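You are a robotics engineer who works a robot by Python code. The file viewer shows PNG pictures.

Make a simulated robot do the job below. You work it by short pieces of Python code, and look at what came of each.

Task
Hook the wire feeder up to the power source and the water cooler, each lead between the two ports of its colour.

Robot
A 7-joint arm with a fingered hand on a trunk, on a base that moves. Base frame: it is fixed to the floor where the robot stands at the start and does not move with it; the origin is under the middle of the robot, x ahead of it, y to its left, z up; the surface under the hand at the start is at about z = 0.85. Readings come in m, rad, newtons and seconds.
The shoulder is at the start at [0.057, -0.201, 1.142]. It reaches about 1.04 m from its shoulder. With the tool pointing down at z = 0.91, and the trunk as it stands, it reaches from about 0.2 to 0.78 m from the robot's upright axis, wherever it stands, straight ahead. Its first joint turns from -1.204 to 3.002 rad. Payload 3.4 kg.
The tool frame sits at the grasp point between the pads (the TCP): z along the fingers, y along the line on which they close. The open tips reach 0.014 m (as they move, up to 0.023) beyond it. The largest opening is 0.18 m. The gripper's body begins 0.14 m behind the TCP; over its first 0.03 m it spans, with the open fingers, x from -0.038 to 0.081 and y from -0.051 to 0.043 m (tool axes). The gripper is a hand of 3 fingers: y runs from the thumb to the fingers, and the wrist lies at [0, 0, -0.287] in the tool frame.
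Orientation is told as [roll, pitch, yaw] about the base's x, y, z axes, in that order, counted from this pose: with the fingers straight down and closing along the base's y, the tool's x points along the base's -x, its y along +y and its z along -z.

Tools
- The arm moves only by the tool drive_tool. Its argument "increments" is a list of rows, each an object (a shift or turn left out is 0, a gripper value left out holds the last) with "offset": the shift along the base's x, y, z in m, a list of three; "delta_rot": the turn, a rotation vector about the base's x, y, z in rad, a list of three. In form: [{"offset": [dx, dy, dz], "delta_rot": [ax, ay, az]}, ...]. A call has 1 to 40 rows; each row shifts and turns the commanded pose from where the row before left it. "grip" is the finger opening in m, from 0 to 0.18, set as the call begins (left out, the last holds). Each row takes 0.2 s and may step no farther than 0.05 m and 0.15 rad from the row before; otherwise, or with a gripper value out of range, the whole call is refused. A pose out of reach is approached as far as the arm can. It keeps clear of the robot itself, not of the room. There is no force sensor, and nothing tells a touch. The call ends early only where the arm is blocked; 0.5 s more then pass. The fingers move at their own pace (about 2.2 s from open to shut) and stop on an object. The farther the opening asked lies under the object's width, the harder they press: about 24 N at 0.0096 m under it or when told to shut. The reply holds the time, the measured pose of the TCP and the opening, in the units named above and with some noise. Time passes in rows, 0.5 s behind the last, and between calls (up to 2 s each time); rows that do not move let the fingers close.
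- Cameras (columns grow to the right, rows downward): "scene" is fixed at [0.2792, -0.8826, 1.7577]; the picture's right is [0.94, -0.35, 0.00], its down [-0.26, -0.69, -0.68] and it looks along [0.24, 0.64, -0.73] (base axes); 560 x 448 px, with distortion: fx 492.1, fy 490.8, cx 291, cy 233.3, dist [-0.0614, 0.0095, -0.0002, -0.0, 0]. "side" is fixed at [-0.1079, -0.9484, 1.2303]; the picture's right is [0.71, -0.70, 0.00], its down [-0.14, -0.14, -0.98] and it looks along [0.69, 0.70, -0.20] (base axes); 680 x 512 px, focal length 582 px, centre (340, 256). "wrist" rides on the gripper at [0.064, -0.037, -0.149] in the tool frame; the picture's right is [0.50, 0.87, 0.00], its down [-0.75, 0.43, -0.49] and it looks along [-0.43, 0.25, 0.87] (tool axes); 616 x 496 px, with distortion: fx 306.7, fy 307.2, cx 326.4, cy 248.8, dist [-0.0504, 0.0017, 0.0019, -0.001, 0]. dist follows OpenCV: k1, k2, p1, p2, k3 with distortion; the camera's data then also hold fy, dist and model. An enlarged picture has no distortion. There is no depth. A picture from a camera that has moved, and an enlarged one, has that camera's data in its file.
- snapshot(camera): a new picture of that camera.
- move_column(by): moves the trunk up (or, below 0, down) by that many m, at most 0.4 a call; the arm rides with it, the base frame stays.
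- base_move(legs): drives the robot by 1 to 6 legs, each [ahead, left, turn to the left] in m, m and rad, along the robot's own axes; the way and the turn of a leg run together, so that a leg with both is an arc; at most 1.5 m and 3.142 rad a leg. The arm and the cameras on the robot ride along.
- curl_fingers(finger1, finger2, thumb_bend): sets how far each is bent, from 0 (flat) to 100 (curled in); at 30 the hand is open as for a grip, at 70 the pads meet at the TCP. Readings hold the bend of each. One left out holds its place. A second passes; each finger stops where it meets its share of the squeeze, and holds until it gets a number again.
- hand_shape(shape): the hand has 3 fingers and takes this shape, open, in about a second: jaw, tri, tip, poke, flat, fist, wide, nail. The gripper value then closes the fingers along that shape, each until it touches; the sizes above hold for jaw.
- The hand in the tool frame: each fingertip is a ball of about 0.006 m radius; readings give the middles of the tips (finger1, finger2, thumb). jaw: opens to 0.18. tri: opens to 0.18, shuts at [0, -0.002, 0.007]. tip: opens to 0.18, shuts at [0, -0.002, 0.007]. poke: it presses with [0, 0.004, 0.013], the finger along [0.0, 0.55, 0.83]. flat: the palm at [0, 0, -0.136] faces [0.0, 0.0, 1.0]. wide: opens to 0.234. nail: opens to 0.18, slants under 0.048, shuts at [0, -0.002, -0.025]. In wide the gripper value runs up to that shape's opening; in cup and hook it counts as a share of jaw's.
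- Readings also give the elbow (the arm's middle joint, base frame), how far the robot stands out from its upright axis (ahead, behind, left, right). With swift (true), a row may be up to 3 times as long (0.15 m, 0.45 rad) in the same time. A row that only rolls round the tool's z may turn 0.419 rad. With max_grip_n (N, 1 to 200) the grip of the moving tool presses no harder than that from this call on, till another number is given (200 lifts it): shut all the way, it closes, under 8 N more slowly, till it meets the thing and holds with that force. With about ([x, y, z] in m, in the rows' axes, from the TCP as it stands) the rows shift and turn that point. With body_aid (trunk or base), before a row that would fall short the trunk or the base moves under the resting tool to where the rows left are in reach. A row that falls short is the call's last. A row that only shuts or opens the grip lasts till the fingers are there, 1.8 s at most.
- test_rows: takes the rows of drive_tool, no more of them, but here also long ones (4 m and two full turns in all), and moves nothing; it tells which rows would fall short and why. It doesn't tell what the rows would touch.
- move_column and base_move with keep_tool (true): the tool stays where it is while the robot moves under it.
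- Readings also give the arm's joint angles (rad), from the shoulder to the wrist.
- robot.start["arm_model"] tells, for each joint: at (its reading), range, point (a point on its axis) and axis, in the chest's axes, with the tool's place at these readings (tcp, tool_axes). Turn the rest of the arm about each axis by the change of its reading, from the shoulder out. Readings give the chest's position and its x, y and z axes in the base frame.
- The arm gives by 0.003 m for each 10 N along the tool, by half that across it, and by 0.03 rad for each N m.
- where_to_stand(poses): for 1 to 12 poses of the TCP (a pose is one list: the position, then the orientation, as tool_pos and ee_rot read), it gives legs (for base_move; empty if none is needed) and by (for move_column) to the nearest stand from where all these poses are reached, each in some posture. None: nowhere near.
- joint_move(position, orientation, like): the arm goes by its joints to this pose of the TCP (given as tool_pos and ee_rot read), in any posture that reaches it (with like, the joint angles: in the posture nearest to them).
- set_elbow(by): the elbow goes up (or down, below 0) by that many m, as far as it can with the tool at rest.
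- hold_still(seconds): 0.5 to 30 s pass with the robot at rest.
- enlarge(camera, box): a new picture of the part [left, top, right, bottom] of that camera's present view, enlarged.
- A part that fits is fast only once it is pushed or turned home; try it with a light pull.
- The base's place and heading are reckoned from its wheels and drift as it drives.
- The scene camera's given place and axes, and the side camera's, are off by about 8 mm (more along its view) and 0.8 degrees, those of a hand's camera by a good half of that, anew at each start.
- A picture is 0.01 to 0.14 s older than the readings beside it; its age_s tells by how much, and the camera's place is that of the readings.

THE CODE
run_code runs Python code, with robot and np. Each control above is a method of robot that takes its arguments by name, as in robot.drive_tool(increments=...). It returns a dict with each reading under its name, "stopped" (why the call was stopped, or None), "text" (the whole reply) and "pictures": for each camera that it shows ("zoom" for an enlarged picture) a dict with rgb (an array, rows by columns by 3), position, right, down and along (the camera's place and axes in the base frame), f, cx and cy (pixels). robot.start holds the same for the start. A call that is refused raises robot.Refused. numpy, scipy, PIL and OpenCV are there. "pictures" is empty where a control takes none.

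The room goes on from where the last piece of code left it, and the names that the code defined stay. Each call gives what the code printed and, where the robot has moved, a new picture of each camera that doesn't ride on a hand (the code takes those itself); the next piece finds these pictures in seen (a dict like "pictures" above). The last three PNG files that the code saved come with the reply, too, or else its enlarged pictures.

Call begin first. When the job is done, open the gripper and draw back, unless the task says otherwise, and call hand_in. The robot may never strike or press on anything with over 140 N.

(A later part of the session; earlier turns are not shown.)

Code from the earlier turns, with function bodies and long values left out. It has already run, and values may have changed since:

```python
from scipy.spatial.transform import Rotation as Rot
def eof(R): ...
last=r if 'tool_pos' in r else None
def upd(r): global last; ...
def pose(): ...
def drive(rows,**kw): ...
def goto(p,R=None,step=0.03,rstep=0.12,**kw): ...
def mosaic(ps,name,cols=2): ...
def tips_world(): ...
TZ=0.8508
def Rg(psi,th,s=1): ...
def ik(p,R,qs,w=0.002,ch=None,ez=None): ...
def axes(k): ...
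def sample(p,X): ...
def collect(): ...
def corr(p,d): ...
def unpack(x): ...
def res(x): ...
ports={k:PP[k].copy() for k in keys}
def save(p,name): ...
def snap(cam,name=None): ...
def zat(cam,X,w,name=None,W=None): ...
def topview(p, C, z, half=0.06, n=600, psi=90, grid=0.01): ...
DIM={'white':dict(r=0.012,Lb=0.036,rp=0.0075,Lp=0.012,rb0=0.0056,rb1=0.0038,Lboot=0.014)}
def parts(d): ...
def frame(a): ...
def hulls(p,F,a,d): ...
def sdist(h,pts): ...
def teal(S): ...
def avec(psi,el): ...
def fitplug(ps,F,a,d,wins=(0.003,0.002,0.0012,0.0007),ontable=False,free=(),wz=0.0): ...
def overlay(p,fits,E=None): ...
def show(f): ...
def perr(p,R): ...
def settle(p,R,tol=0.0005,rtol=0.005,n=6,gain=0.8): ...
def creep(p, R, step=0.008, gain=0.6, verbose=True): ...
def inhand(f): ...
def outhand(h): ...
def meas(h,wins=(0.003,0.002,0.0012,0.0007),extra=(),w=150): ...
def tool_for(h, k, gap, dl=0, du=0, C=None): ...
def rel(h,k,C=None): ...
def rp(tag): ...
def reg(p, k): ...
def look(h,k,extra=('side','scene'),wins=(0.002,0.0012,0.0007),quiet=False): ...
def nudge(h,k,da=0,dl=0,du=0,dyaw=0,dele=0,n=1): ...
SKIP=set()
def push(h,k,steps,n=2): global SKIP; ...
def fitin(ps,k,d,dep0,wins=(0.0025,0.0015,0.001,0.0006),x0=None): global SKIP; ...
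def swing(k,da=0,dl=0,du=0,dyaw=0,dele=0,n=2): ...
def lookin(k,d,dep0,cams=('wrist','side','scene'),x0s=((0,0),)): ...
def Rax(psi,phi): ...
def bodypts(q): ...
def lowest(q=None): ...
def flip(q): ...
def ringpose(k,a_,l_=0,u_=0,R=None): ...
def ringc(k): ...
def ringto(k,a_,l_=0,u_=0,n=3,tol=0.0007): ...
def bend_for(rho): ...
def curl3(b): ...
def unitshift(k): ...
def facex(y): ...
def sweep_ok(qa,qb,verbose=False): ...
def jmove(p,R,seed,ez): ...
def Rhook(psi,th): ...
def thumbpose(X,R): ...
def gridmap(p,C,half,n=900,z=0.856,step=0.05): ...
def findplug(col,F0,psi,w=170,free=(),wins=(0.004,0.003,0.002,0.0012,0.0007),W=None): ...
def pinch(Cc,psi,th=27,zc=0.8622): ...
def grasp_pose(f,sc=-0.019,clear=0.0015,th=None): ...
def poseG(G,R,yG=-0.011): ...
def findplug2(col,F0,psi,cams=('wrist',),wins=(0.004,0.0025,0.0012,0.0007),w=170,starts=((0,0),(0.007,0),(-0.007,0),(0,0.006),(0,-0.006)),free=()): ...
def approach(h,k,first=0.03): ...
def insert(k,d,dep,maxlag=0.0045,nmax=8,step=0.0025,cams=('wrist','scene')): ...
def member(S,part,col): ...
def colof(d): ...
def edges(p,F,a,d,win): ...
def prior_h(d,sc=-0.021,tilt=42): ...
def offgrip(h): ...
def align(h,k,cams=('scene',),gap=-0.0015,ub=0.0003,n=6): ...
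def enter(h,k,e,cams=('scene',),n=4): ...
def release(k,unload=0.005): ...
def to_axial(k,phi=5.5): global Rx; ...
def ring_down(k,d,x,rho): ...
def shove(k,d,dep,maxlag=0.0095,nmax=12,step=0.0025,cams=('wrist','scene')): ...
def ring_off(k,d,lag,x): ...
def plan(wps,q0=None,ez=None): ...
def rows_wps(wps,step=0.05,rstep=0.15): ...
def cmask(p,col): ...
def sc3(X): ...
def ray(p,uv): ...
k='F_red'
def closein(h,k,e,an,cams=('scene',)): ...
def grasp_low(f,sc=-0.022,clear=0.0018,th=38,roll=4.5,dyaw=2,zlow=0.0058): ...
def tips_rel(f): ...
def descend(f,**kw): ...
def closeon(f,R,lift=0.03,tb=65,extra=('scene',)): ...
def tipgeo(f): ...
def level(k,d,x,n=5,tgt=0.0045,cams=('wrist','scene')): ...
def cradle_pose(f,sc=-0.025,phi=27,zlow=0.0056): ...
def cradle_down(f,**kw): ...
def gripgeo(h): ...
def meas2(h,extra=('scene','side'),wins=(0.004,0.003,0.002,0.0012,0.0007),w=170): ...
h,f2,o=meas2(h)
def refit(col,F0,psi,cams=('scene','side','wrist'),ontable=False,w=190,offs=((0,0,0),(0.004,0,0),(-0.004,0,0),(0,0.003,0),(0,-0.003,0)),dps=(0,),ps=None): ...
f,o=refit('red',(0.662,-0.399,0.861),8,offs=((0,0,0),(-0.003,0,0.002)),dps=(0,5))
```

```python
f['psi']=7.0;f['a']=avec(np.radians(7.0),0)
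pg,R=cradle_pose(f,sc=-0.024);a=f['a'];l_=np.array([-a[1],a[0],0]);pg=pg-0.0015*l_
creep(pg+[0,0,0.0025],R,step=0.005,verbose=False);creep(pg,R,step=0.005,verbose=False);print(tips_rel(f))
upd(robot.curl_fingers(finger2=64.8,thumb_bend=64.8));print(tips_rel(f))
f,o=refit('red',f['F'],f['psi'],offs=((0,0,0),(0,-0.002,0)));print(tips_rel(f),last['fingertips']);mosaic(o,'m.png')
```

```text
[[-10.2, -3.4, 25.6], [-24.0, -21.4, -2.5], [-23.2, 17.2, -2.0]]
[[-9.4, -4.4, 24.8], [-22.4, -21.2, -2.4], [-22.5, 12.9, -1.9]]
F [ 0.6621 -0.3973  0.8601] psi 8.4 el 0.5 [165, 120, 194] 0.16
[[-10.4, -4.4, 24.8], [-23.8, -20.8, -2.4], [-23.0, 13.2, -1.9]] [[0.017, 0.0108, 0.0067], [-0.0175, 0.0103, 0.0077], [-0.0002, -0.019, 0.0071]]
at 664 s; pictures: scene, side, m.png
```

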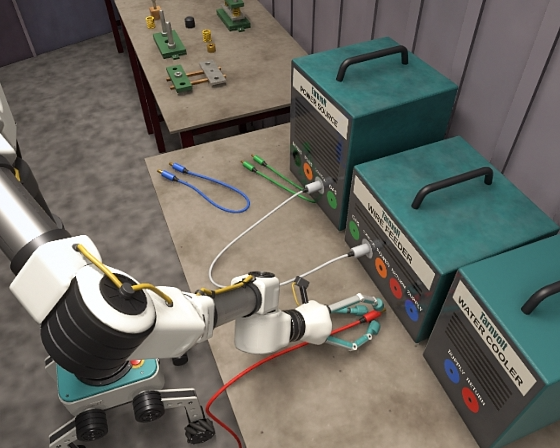

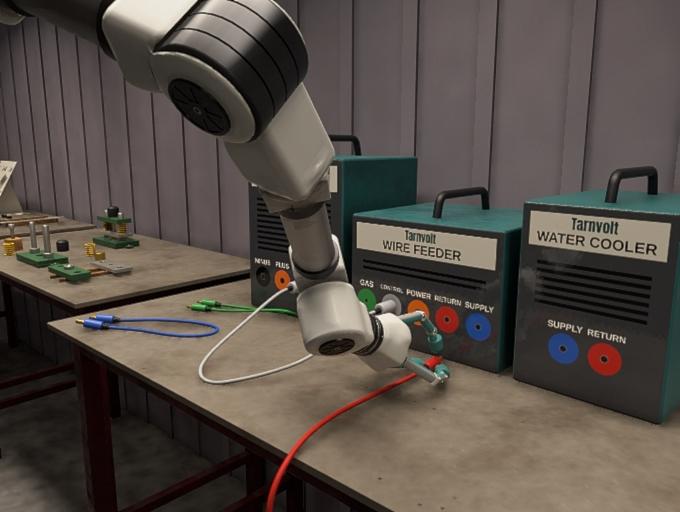

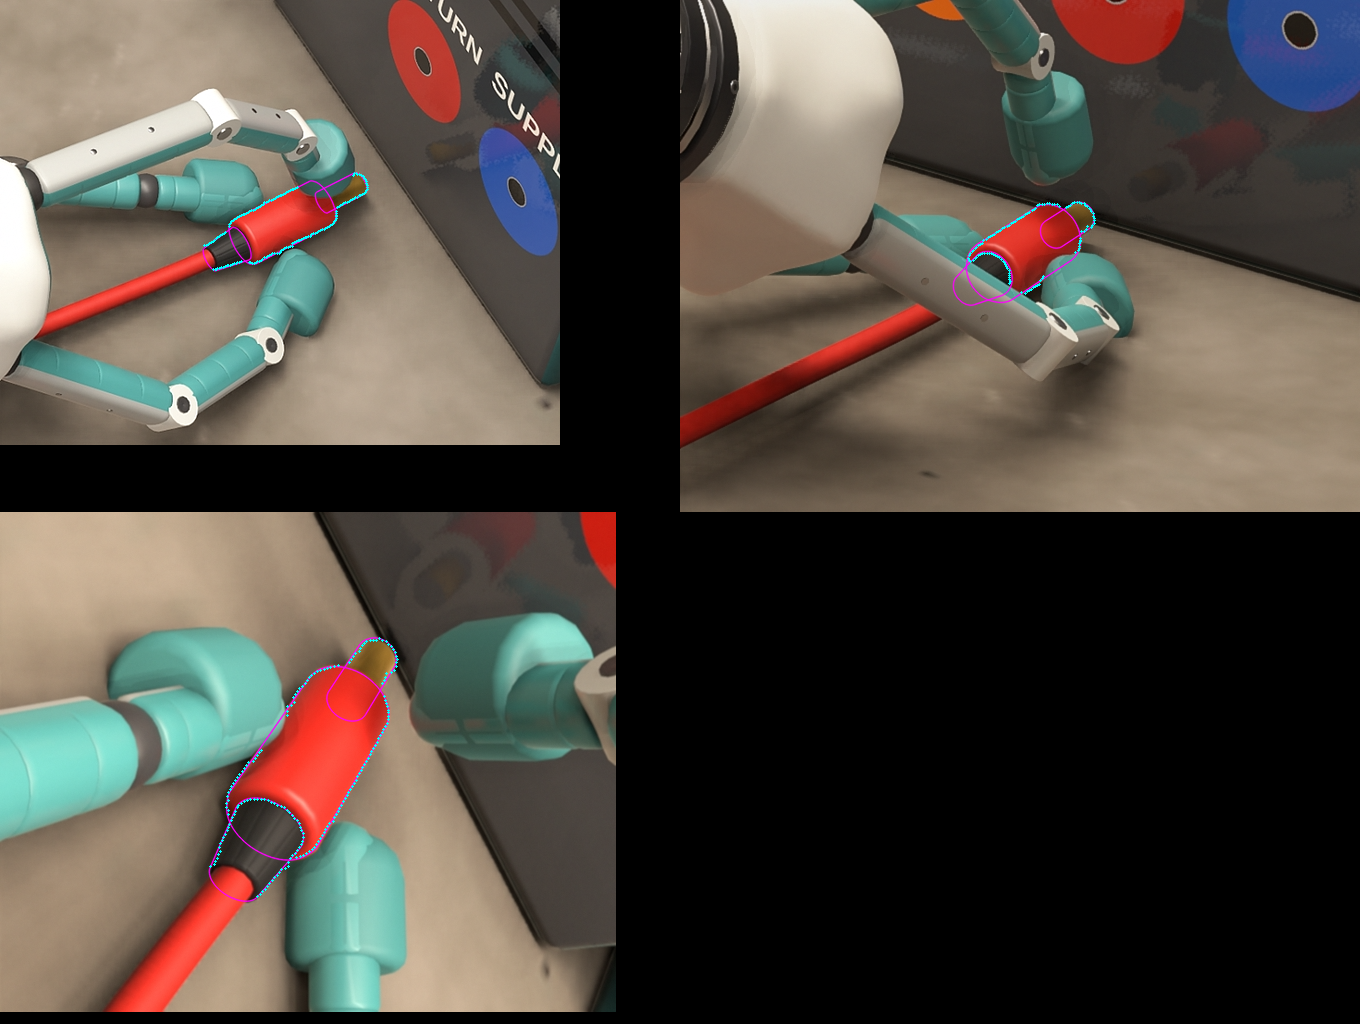

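```python
drive([{'offset':(0.0012*l_+[0,0,-0.0006]).tolist()}]*2);print(tips_rel(f))
upd(robot.curl_fingers(finger1=68.6));print(last['fingertips'],last['bend'],tips_rel(f))
upd(robot.curl_fingers(finger2=66.3,thumb_bend=66.3));print(last['fingertips'],last['bend'],tips_rel(f))
upd(robot.curl_fingers(finger1=69.3,finger2=67.6,thumb_bend=67.6));print(last['fingertips'],last['bend'],tips_rel(f))
h=inhand(f)
drive([{'offset':[0.001,0,0.004]}]*4)
h,f2,o=meas2(h);print(last['fingertips'],last['bend'])
mosaic(o,'m.png')
```

```text
[[-11.4, -2.5, 23.8], [-24.8, -18.9, -3.4], [-24.1, 15.1, -2.9]]
[[0.0095, 0.0045, 0.0071], [-0.0175, 0.0103, 0.0077], [-0.0002, -0.019, 0.0071]] [68.0, 64.0, 64.0] [[-14.4, 0.3, 15.8], [-23.7, -17.8, -2.8], [-23.0, 16.2, -2.1]]
[[0.0099, 0.0059, 0.0069], [-0.0178, 0.0113, 0.005], [0.0001, -0.0098, 0.0052]] [68.0, 64.0, 67.0] [[-14.3, -0.3, 16.4], [-26.3, -18.3, -1.8], [-23.0, 8.8, 2.7]]
[[0.0089, 0.0004, 0.0072], [-0.0165, 0.0067, 0.007], [0.0006, -0.0147, 0.007]] [70.0, 66.0, 65.0] [[-14.4, 2.2, 14.7], [-23.7, -15.7, -2.1], [-20.9, 11.3, 1.6]]
plug F [ 0.662  -0.4084  0.8665] psi -13.5 el -13.9 n [65, 161, 128] med 0.17 beta 23.1
  tips in plug frame [[-16.5, 6.5, 19.3], [-21.3, -7.1, -13.4], [-22.2, 6.7, 9.2]] angles [ 71. -62.  54.] dist [20.4 15.2 11.4]
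[[0.0081, 0.0051, 0.008], [-0.0263, -0.0047, 0.0072], [0.0001, -0.0028, 0.0052]] [69.0, 64.0, 73.0]
at 670 s; pictures: scene, side, m.png
```

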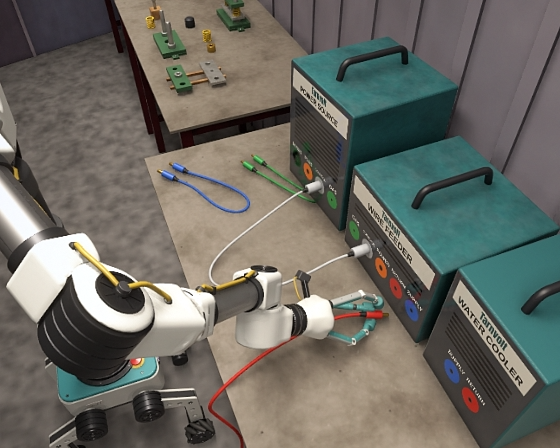

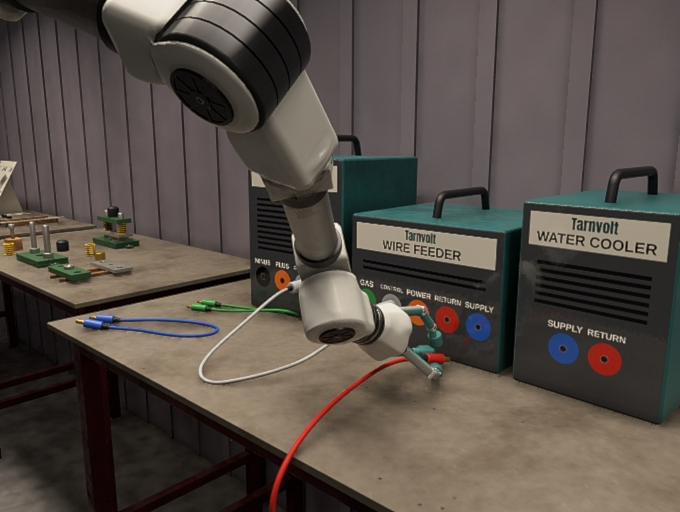

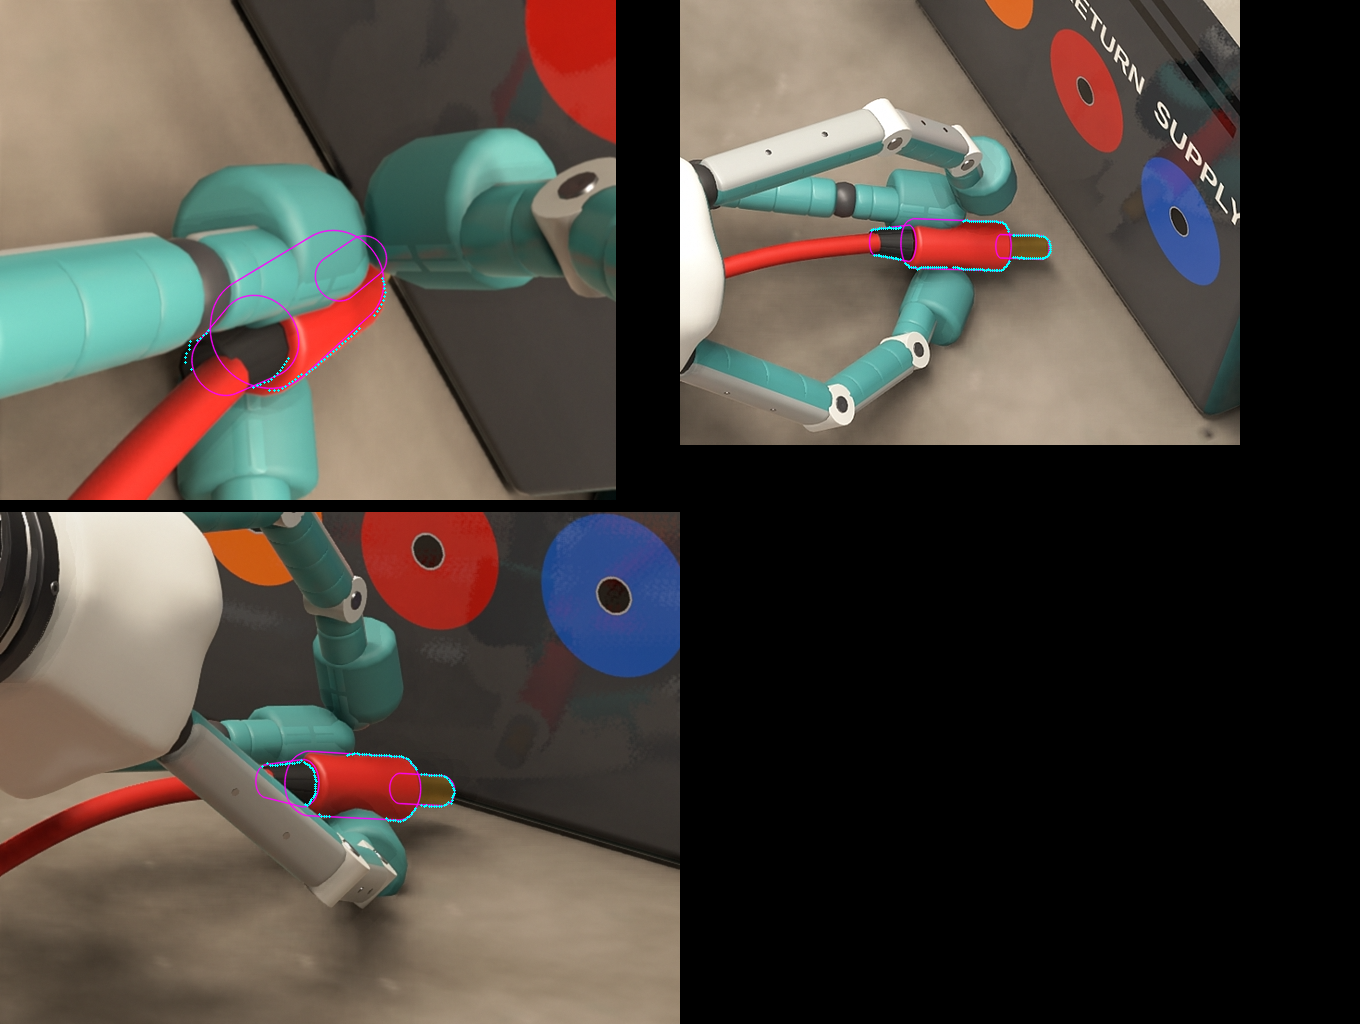

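```python
drive([{'offset':[0.0035,0,-0.001]}]*3)
upd(robot.curl_fingers(finger1=65,finger2=66,thumb_bend=65.5));print(last['fingertips'],last['bend'],tips_world())
dz=0.8585-tips_world()[1:,2].mean();drive([{'offset':[0,0,min(dz,0)/2]}]*2)
upd(robot.curl_fingers(finger1=63,finger2=63,thumb_bend=63));print(last['fingertips'],tips_world())
drive([{'offset':[0,0,0.008]}]*6)
f,o=refit('red',(0.670,-0.400,0.8597),5,ontable=True,dps=(0,-7));mosaic(o,'m.png')
for ez in (1.25,1.35):
    q=np.array(last['joint angles'])
    for p,th in (([0.645,-0.41,0.865],54),([0.645,-0.40,0.935],54),([0.645,-0.40,0.935],70)):
        R=Rot.from_rotvec(-np.radians(10)*avec(np.radians(5),0)).as_matrix()@Rg(5,th)
        q,e,_=ik(np.array(p),R,q,ez=ez);print(ez,th,q.round(2),'%.4f'%e,lowest(q),bodypts(q)['elbow'].round(2))
```

```text
[[0.0147, 0.009, 0.0072], [-0.0228, -0.0129, 0.0058], [-0.0002, -0.0205, 0.0081]] [65.0, 67.0, 64.0] [[ 0.665  -0.3984  0.8949]
 [ 0.6442 -0.4003  0.8568]
 [ 0.6512 -0.3816  0.87  ]]
[[0.0192, 0.0114, 0.0072], [-0.024, -0.0109, 0.0009], [-0.0001, -0.0225, 0.0066]] [[ 0.6679 -0.396   0.8988]
 [ 0.6408 -0.4011  0.8583]
 [ 0.65   -0.378   0.8691]]
F [ 0.6647 -0.4016  0.8596] psi -17.1 el -0.0 [18, 32, 37] 0.01
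1.25 54 [ 1.03  1.01 -1.82  1.51  2.84  0.55  0.2 ] 0.0098 {'elbow': 0.362, 'wrist': 0.1, 'fore': 0.165} [ 0.21 -0.52  1.31]
1.25 54 [ 1.4   1.03 -2.22  1.69  2.84  0.65  0.36] 0.0230 {'elbow': 0.431, 'wrist': 0.157, 'fore': 0.22} [ 0.23 -0.53  1.38]
1.25 70 [ 0.39  1.08 -0.98  1.68  2.54  0.5   0.06] 0.0001 {'elbow': 0.307, 'wrist': 0.111, 'fore': 0.186} [ 0.11 -0.54  1.25]
1.35 54 [ 1.33  0.9  -2.27  1.53  2.84  0.64  0.47] 0.0005 {'elbow': 0.405, 'wrist': 0.11, 'fore': 0.167} [ 0.26 -0.49  1.35]
1.35 54 [ 1.61  0.89 -2.55  1.71  2.84  0.71  0.59] 0.0145 {'elbow': 0.47, 'wrist': 0.168, 'fore': 0.221} [ 0.27 -0.5   1.42]
1.35 70 [ 1.29  1.   -2.25  1.69  2.47  0.89  0.66] 0.0000 {'elbow': 0.405, 'wrist': 0.111, 'fore': 0.167} [ 0.23 -0.52  1.35]
at 679 s; pictures: scene, side, m.png
```

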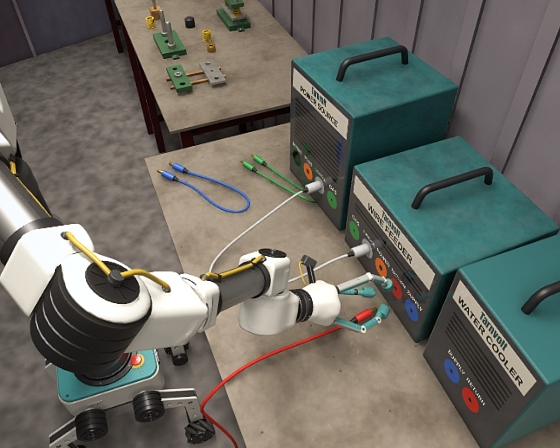

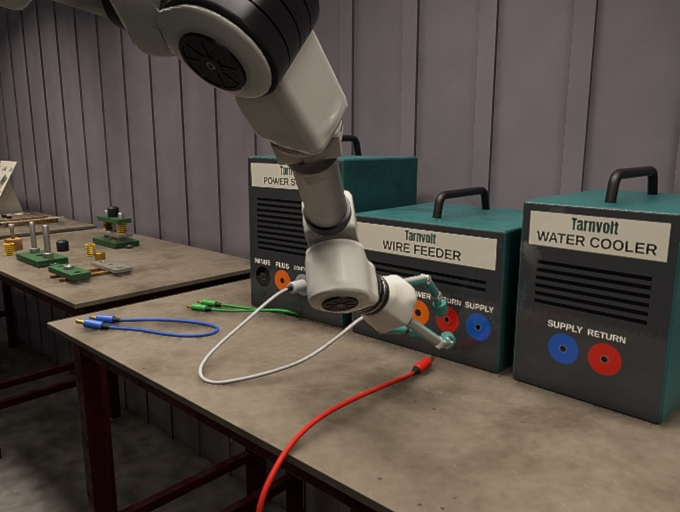

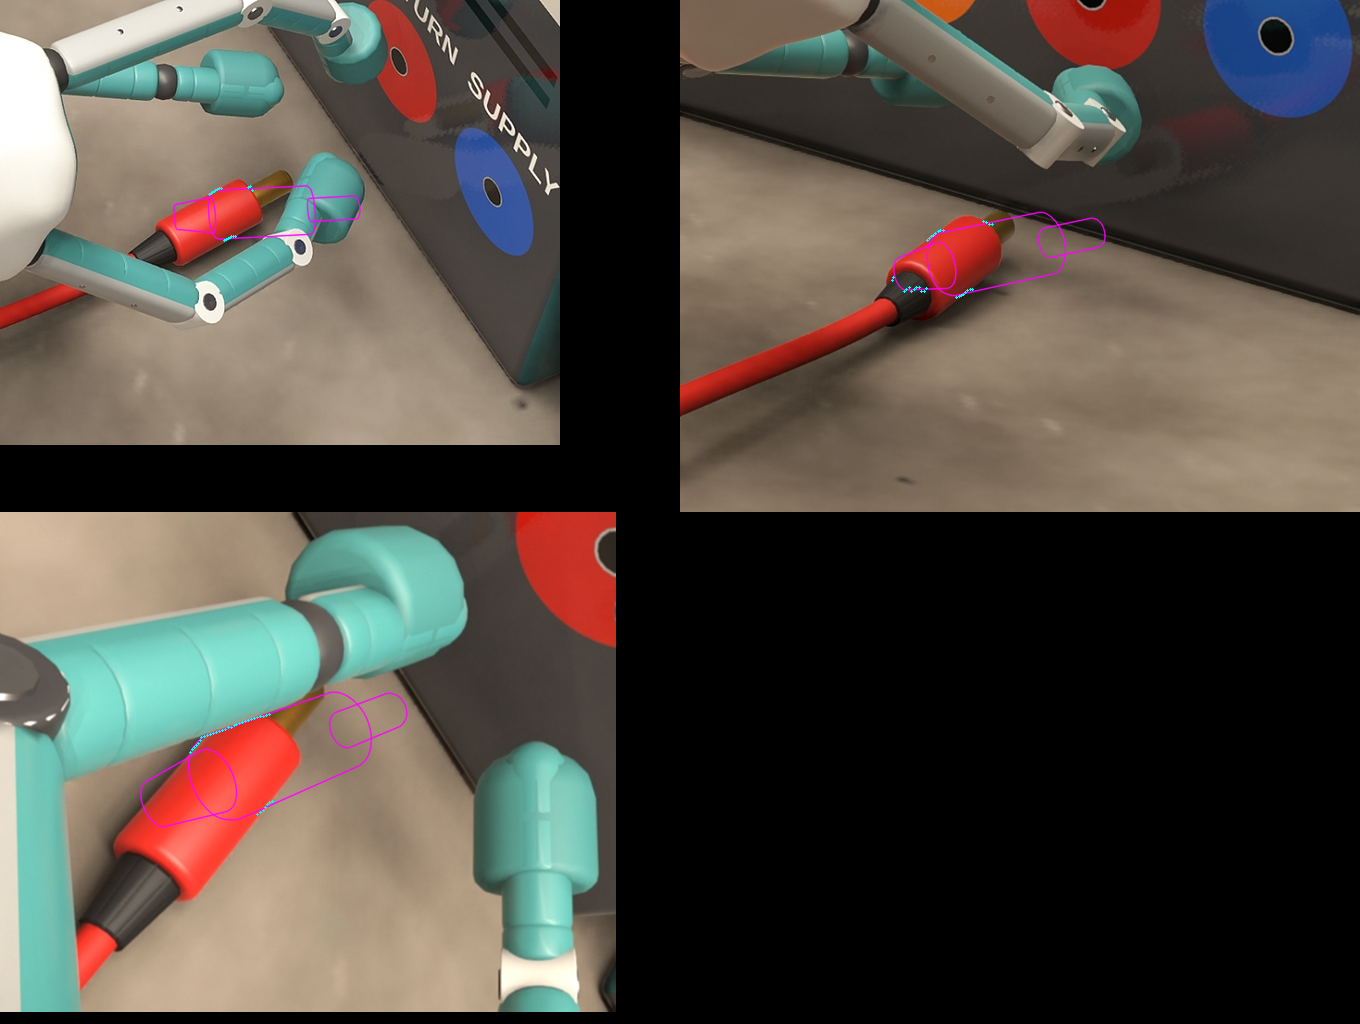

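```python
goto([0.58,-0.41,1.04],Rax(5,20),step=0.02)
upd(robot.move_column(by=-0.1,keep_tool=True));print(last['tool_pos'],last['chest position'],last['joint angles'])
jmove([0.58,-0.41,1.04],Rg(8,40),np.array([0.1,1.05,-0.4,2.0,0.7,-1.0,2.1]),1.13)
upd(robot.curl_fingers(finger1=70,finger2=70,thumb_bend=57.5))
goto([0.615,-0.405,0.925],Rg(10,45),step=0.02);print(last['joint angles'],last['elbow'],lowest(),last['fingertips'])
f,o=refit('red',(0.647,-0.391,0.8597),10,ontable=True);mosaic(o,'m.png')
```

```text
at [ 0.5807 -0.4112  1.0412] err [ 0.0007 -0.0012  0.0012] rot err 0.009 open 0.0232
[0.5812, -0.411, 1.0415] [0.0026, -0.0096, 1.3718] [1.213, 1.55, -1.703, 2.142, 2.859, 0.525, -0.328]
jmove to [ 0.05  0.89 -0.02  2.14  0.77 -1.29  1.9 ] ik 0.0000 clear table 0.139 faces 0.084
[0.5801, -0.4097, 1.0407] [0.037, 0.883, 0.007, 2.155, 0.768, -1.302, 1.89] [0.0611, -0.4994, 1.127]
at [ 0.6167 -0.4058  0.9242] err [ 0.0017 -0.0008 -0.0008] rot err 0.006 open 0.024
[0.0, 0.726, -0.101, 1.906, 0.621, -0.974, 1.724] [0.0508, -0.4549, 1.0827] {'elbow': 0.136, 'wrist': 0.21, 'fore': 0.218} [[0.0063, 0.0033, 0.0081], [-0.0059, 0.0035, 0.0081], [0.0, -0.0349, 0.0073]]
F [ 0.645  -0.3908  0.859 ] psi 8.8 el 0.0 [109, 176, 185] 0.09
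at 691 s; pictures: scene, side, m.png
```

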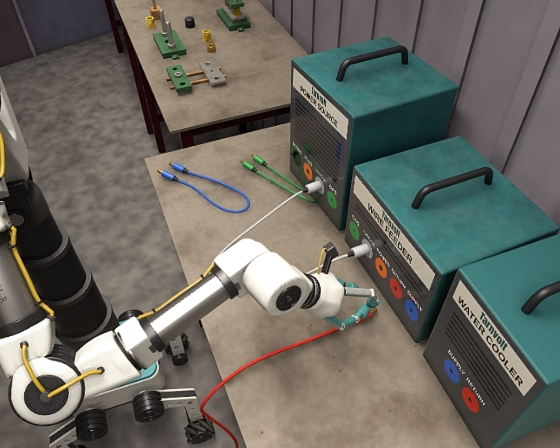

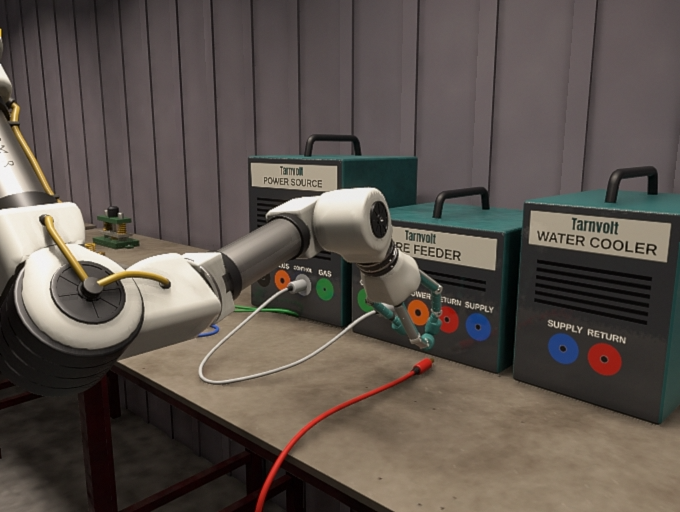

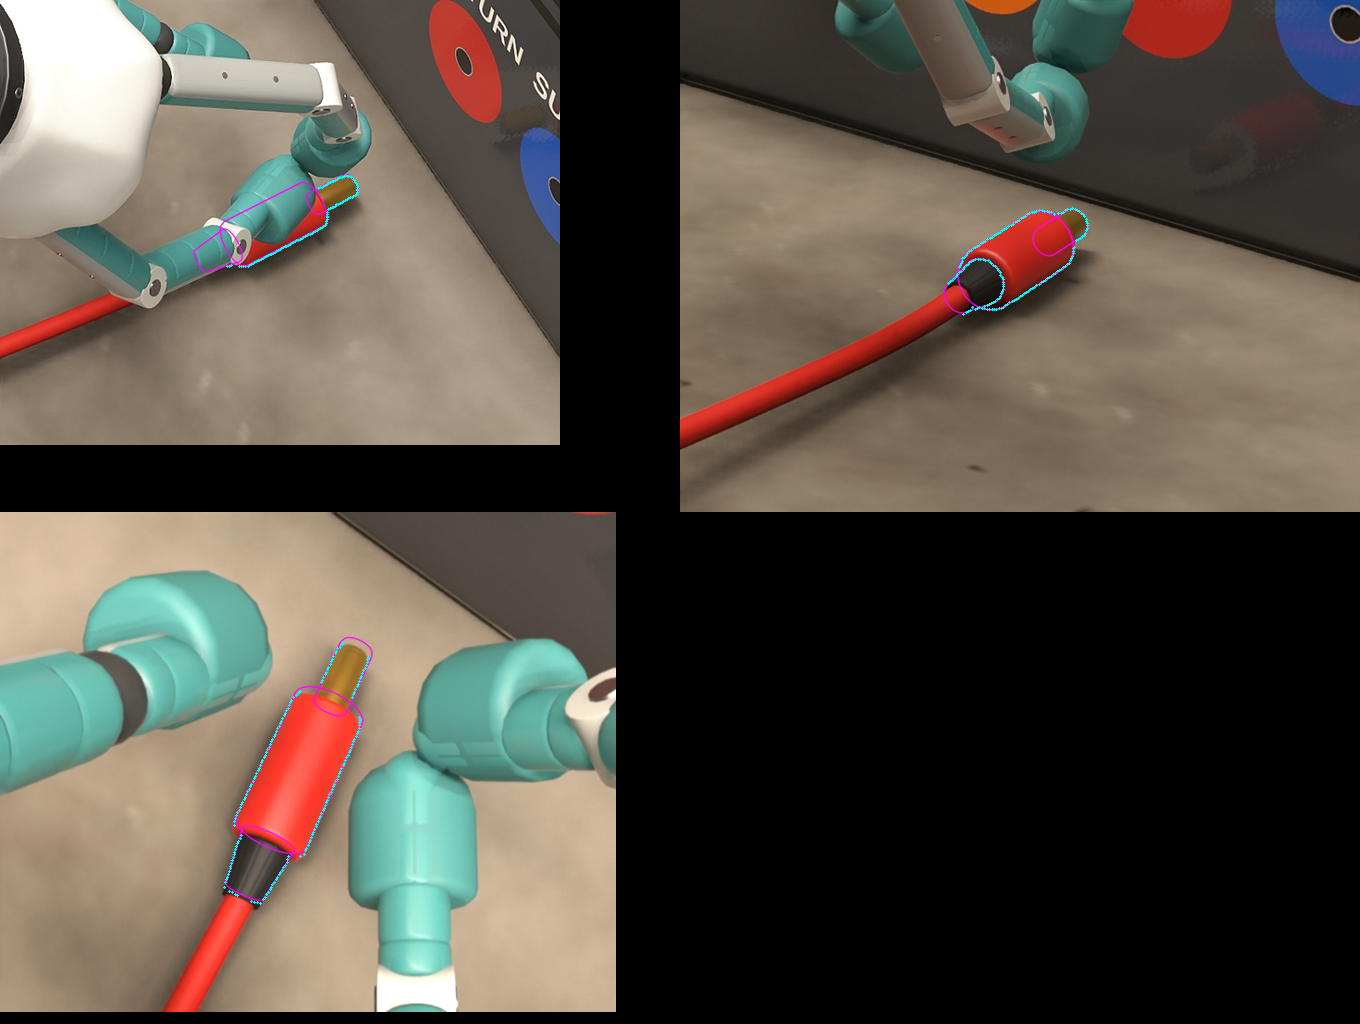

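```python
TH=45
pg,R=descend(f,sc=-0.023,th=45,roll=4.0,clear=0.0028,zlow=0.0048)
upd(robot.curl_fingers(thumb_bend=63));print(last['fingertips'],tips_rel(f))
dz=np.clip((TZ+0.0056)-tips_world()[1:,2].max(),-0.002,0)
if dz<-0.0006: drive([{'offset':[0,0,dz/2]}]*2);print(tips_rel(f))
upd(robot.curl_fingers(thumb_bend=70));print(last['fingertips'],last['bend'],tips_rel(f))
h=inhand(f);ft=np.array(last['fingertips']);h['F'][1]=(ft[:2,1].mean()+ft[2,1])/2+0.002
drive([{'offset':[0.002,0,0.006]}]*5)
h,f2,o=meas2(h);print(last['fingertips'],last['bend'])
mosaic(o,'m.png')
```

```text
at [ 0.6177 -0.409   0.8917] err [-0.0009  0.0006  0.0005] rot err 0.009 open 0.024
True [[-19.6, -16.8, 4.4], [-28.4, -17.2, -2.5], [-25.8, 20.9, -2.3]]
settled 1 err mm [ 0.1  0.3 -0.2] rot [-0.002  0.001 -0.003]
tips a,l,u [[-18.8, -17.8, 4.7], [-28.0, -16.8, -1.4], [-25.3, 19.8, -1.8]] [[0.0063, 0.0033, 0.0081], [-0.0044, 0.0015, 0.0059], [0.0, -0.0349, 0.0073]] {'elbow': 0.122, 'wrist': 0.151, 'fore': 0.158}
[[0.0042, 0.0052, 0.0076], [-0.0079, 0.0042, 0.0044], [-0.0001, -0.0219, 0.0061]] [[-19.6, -20.8, 5.0], [-30.4, -20.7, -1.3], [-24.8, 5.9, 1.2]]
[[-21.1, -14.7, 6.1], [-28.8, -15.6, -1.0], [-25.1, 9.9, -1.6]]
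[[0.0079, 0.0016, 0.0072], [-0.0053, 0.0022, 0.0082], [0.0, -0.0223, 0.013]] [69.0, 70.0, 67.0] [[-20.1, -18.1, 8.7], [-28.7, -19.8, -1.3], [-22.4, 5.0, -2.6]]
plug F [ 0.657  -0.3957  0.8841] psi 2.1 el -0.6 n [163, 109, 22] med 0.09 beta 44.7
  tips in plug frame [[-21.7, -12.7, 9.1], [-31.0, -14.0, 0.3], [-25.2, 11.9, -2.3]] angles [ 36.   1. -11.] dist [15.6 14.  12.1]
[[0.0069, 0.0022, 0.0072], [-0.0059, 0.0014, 0.0067], [0.0003, -0.0233, 0.0143]] [70.0, 70.0, 69.0]
at 703 s; pictures: scene, side, m.png
```

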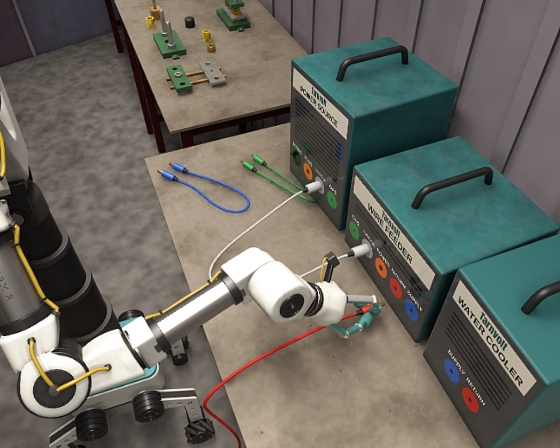

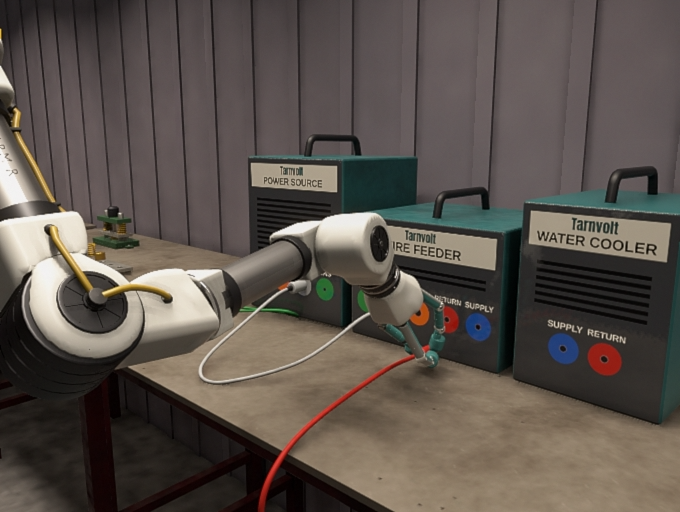

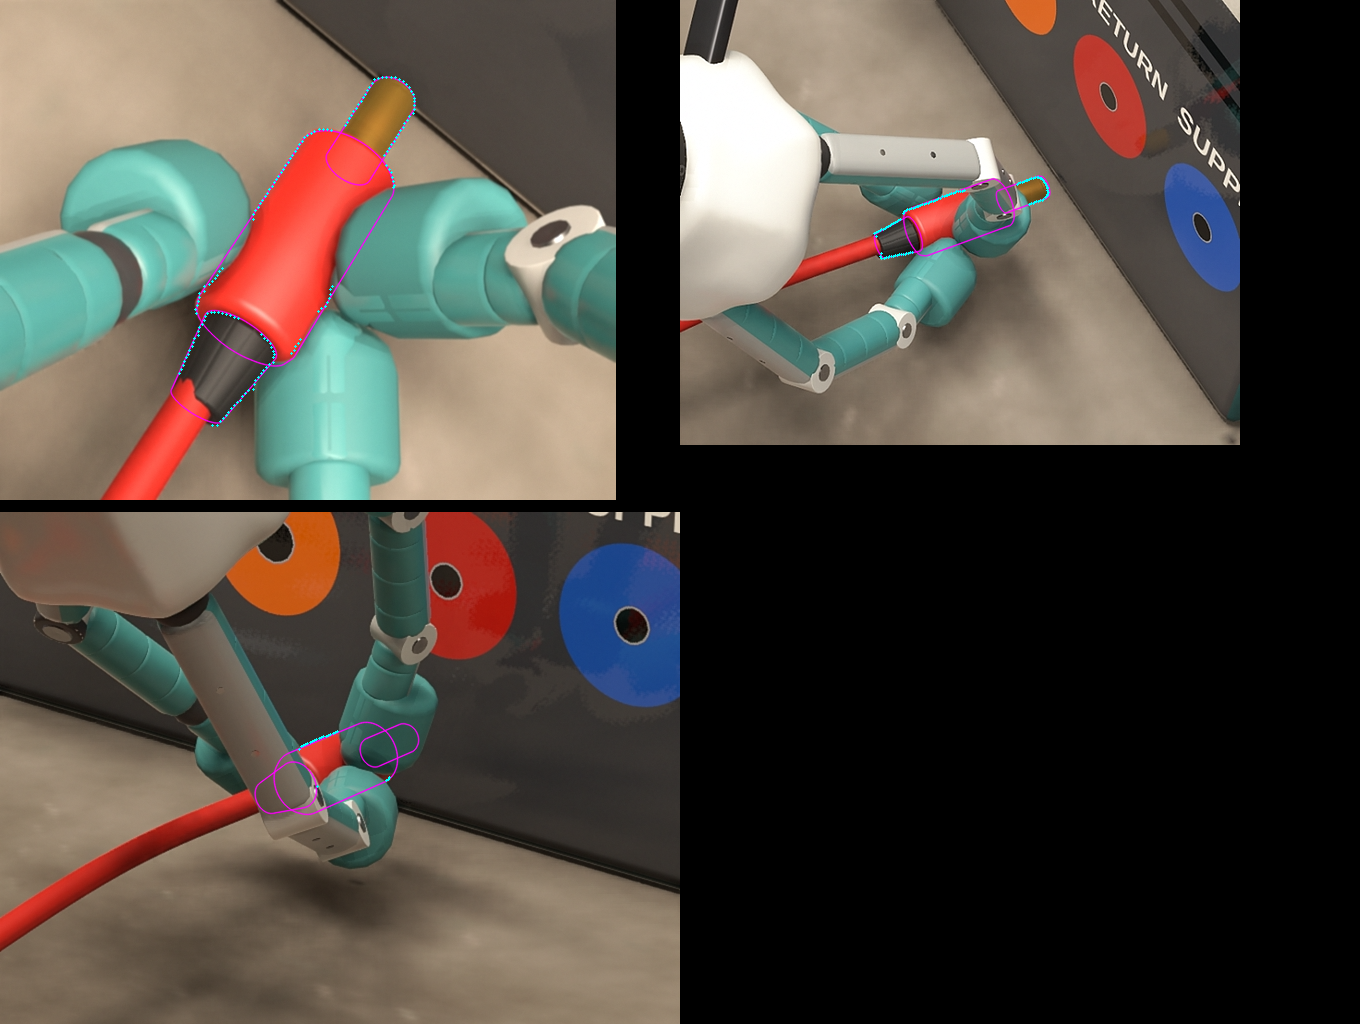

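```python
p1,R1=tool_for(h,k,0.018);goto(p1,R1,step=0.012,rstep=0.05)
h,e,an,o=look(h,k,extra=('scene',),wins=(0.004,0.003,0.002,0.0012,0.0007));gripgeo(h)
if abs(an[1])<np.radians(6):
    h,e,an,o=closein(h,k,e,an);gripgeo(h)
print(last['joint angles'],last['elbow'],last['fingertips'])
mosaic(o+[zat('side',ports[k]-0.02*axes(k)[0],114)],'m.png')
```

```text
at [ 0.6296 -0.4105  0.9327] err [ 0.0012 -0.0018 -0.0011] rot err 0.002 open 0.0113
tip a,l,u [-17.2  -0.9  -0.1] yaw,el [-0.1  0.1] n [163, 74] shift [-0.8 -0.3 -1.3] | in hand [19.5 -8.6 28.7] tilt 45.9 skew 9.4
  tips in plug frame [[-22.9, -14.1, 6.0], [-31.5, -14.5, -3.0], [-25.8, 10.7, -3.8]] angles [ 23. -12. -20.] dist [15.3 14.8 11.3]
tip a,l,u [-13.9   0.2   0.5] yaw,el [-0.1  0.1] n [150, 77] shift [-0.4  0.7 -0.7] | in hand [17.9 -7.  28.2] tilt 45.2 skew 9.3
tip a,l,u [-5.7  0.6 -0.1] yaw,el [ 0.1 -0.2] n [139, 68] shift [-0.9  0.7 -0.4] | in hand [16.9 -8.8 28.4] tilt 45.4 skew 9.1
tip a,l,u [-3.7 -0.6  0.1] yaw,el [ 0.  -0.2] n [143, 73] shift [-0.6  0.9  0.1] | in hand [19.  -7.6 28.9] tilt 45.4 skew 9.1
tip a,l,u [-3.  -0.3 -0.3] yaw,el [-0.1 -0.5] n [141, 75] shift [0.4 0.5 0.3] | in hand [16.3 -7.1 29.6] tilt 45.8 skew 9.3
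  tips in plug frame [[-21.5, -12.3, 9.0], [-30.2, -12.8, 0.1], [-24.4, 12.4, -0.9]] angles [36.  0. -4.] dist [15.3 12.8 12.4]
[0.099, 0.749, -0.145, 1.827, 0.705, -0.967, 1.649] [0.0805, -0.4587, 1.095] [[0.0065, 0.0016, 0.0067], [-0.0059, 0.0006, 0.0067], [0.0003, -0.0233, 0.0143]]
at 709 s; pictures: scene, side, m.png
```

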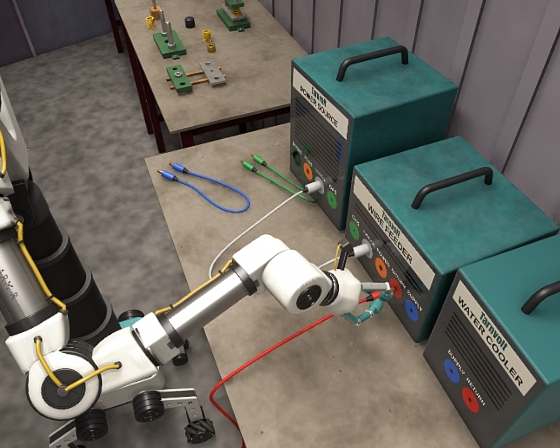

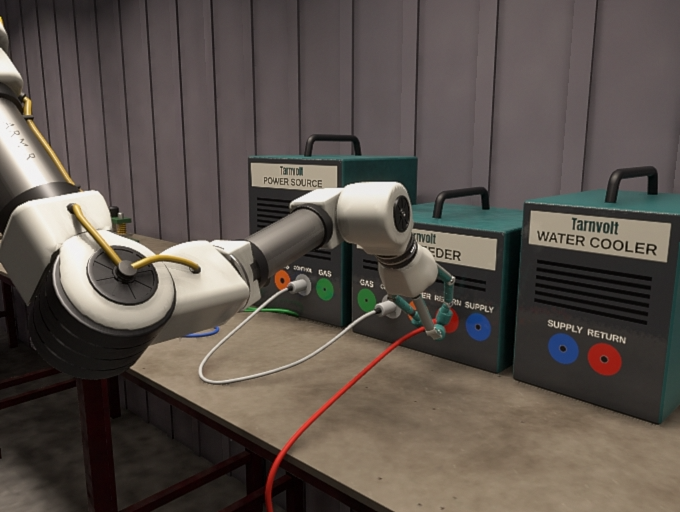

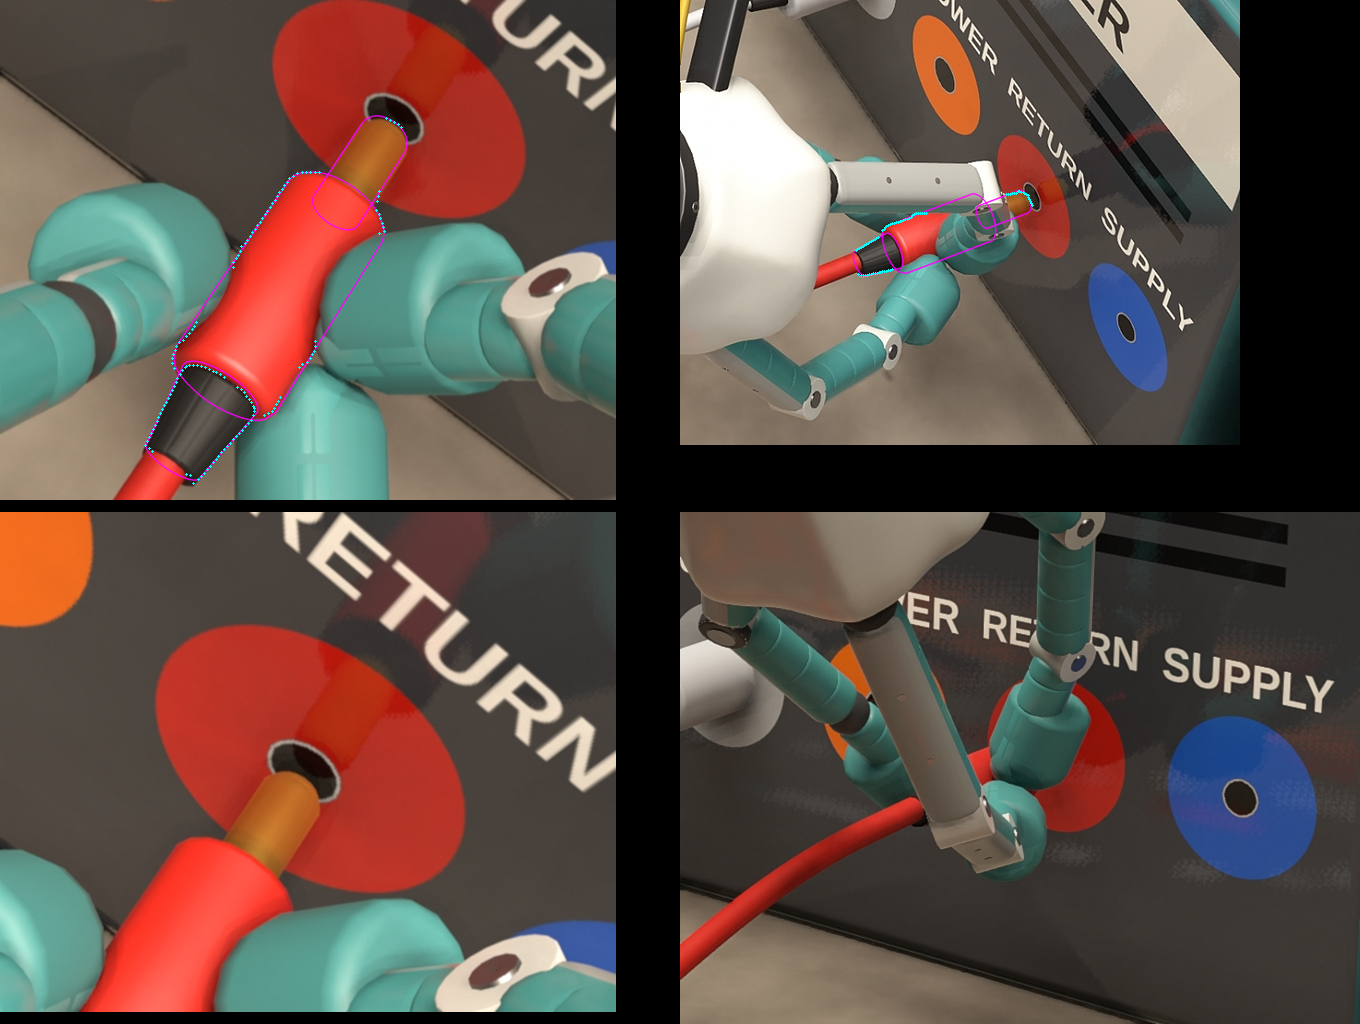

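```python
def wslip(h,skip=True):
    global SKIP
    F,a=outhand(h);pz=zat('wrist',F-0.018*a,160);SKIP={'pin'} if skip else set()
    try: f=fitplug([pz],F,a,h['d'],wins=(0.003,0.002,0.0012,0.0007))
    finally: SKIP=set()
    return inhand(f),f['n'][0]
def slipof(h0,h1):
    a=h0['a'];n=np.array([a[2],0,-a[0]]);n/=np.linalg.norm(n);l_=np.cross(n,a)
    return ((h1['F']-0.02*h1['a']-h0['F']+0.02*a)@np.array([a,l_,n]).T*1000).round(1)
def insert2(k,h,x,maxlag=0.006,nmax=10,step=0.002,cams=('wrist','scene'),st=None):
    d=h['d'];A,l,u=axes(k);o=None
    if st is None: st=dict(h0=wslip(h)[0],tot=0,d0=x[0]);st['h']=st['h0']
    for i in range(nmax):
        arm=d['Lp']-x[0]+0.024;db=lambda v:np.sign(v)*max(abs(v)-0.015,0)
        r=swing(k,da=step,dl=np.clip(0.5*db(x[1])*arm,-.001,.001),du=np.clip(0.5*db(x[2])*arm,-.001,.001),n=2);st['tot']+=step
        x,f,o=lookin(k,d,[min(x[0]+0.0005,d['Lp']),min(x[0]+step,d['Lp'])],cams=cams,x0s=(np.degrees(x[1:3]),))
        st['h'],n=wslip(st['h']);s=slipof(st['h0'],st['h']);lag=st['tot']-(x[0]-st['d0'])
        print('   cmd %.1f lag %.1f slip'%(st['tot']*1e3,lag*1e3),s,n,np.round(np.array(last['fingertips'])*1000).astype(int).tolist())
        if r['stopped'] or x[0]>d['Lp']-0.0007 or lag>maxlag or s[0]<-4 or s[2]<-3.5 or abs(x[1:3]).max()>0.07: break
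    return x,o,st
h,e,o=enter(h,k,e)
if e[0]>0.001:
    x,o,st=insert2(k,h,np.array([e[0],0,0,0,0]),maxlag=0.0045)
mosaic(o,'m.png')
```

```text
cmd 2.0 moved [ 2.1 -0.2 -0.5] tip a,l,u [-1.3  0.6 -1.2] yaw,el [-0.1 -0.6] n [150, 77] shift [-1.2 -0.3 -1.1] | in hand [18.2 -8.8 29.9] tilt 45.9 skew 9.2
cmd 4.0 moved [ 5.7 -0.5 -1.2] tip a,l,u [0.4 0.7 0.6] yaw,el [ 0.1 -0.1] n [138, 80] shift [-0.6  0.7 -0.5] | in hand [17.6 -8.6 26.9] tilt 45.3 skew 9.1
cmd 6.0 moved [ 7.9 -0.6  0.3] tip a,l,u [ 1.9  0.2 -0.9] yaw,el [ 0.5 -1.8] n [131, 76] shift [-1.6  0.7 -0.3] | in hand [15.8 -7.8 28.8] tilt 47.1 skew 8.7
depth 3.3 of 17.8 yaw 0.5 el -1.4 off 0.2 -0.1 score 160 tips [[-33.5, -13.1, 9.1], [-42.3, -12.4, 0.5], [-37.3, 12.2, -1.4]]
   cmd 2.0 lag 0.6 slip [-0.3 -0.7 -0. ] 133 [[6, 2, 7], [-6, 0, 7], [-1, -24, 14]]
depth 4.3 of 17.8 yaw -0.5 el -1.8 off 0.3 -0.1 score 155 tips [[-33.9, -12.8, 9.5], [-42.7, -13.2, 1.4], [-37.7, 11.4, -0.4]]
   cmd 4.0 lag 1.6 slip [ 0.1  1.2 -2.8] 129 [[6, 0, 7], [-6, 0, 7], [-1, -24, 14]]
depth 5.3 of 17.8 yaw -0.8 el 0.4 off 0.4 -0.1 score 160 tips [[-32.2, -12.1, 7.7], [-41.6, -13.2, -0.7], [-35.0, 11.7, -2.9]]
   cmd 6.0 lag 2.6 slip [-2.2  0.8 -2. ] 140 [[6, 0, 6], [-7, 0, 5], [-1, -24, 14]]
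depth 6.4 of 17.8 yaw 0.3 el 3.7 off 0.3 0.0 score 46 tips [[-26.6, -16.2, 8.3], [-34.8, -19.8, 0.7], [-32.5, 7.1, 1.4]]
   cmd 8.0 lag 3.5 slip [-3.5 -0.6  1.7] 25 [[7, 8, 8], [-5, 10, 8], [0, -16, 12]]
depth 2.5 of 17.8 yaw 1.5 el 1.4 off 0.0 -0.0 score 53 tips [[-21.6, -20.3, 9.8], [-31.8, -16.9, 3.2], [-29.7, 5.7, 2.9]]
   cmd 10.0 lag 9.3 slip [-6.7 -0.4 11.6] 21 [[8, 12, 10], [-3, 7, 7], [0, -15, 12]]
at 715 s; pictures: scene, side, m.png
```

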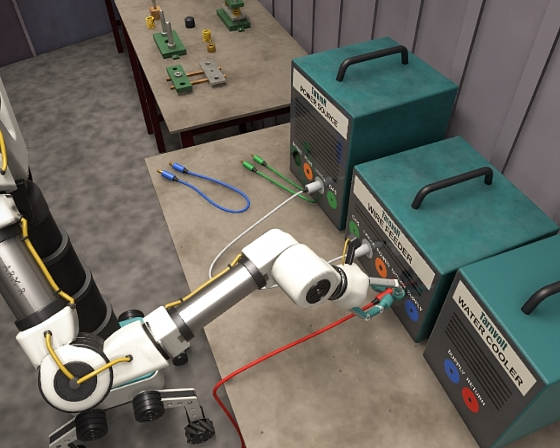

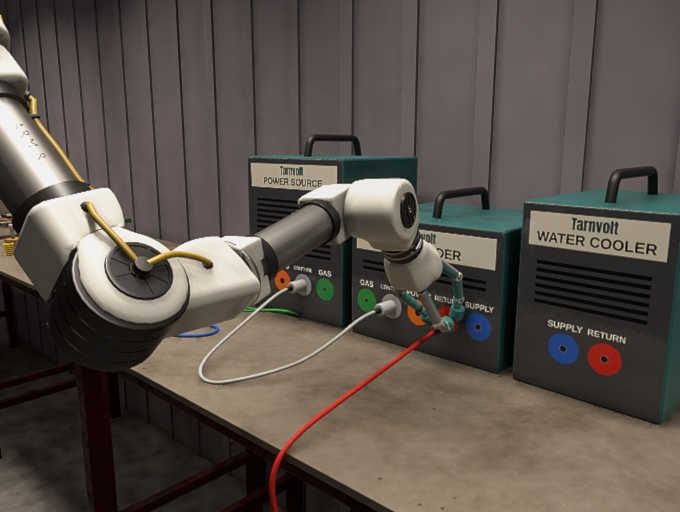

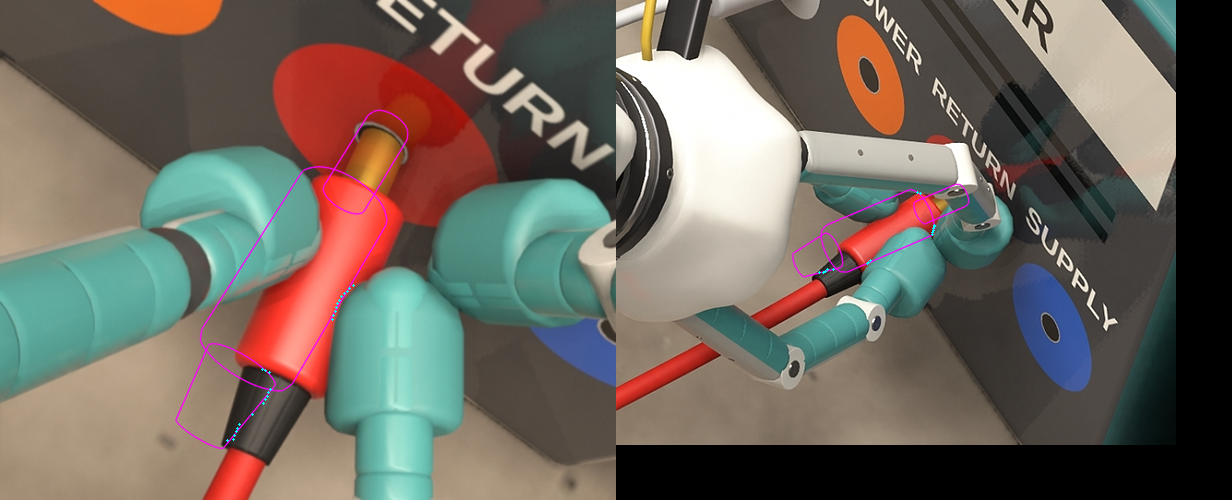

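```python
upd(robot.curl_fingers(thumb_bend=58))
mosaic([snap('wrist'),zat('scene',ports[k]-[0.03,0,0.03],140),zat('side',ports[k]-[0.03,0,0.03],170)],'m.png')
```

```text
at 716 s; pictures: scene, side, m.png
```

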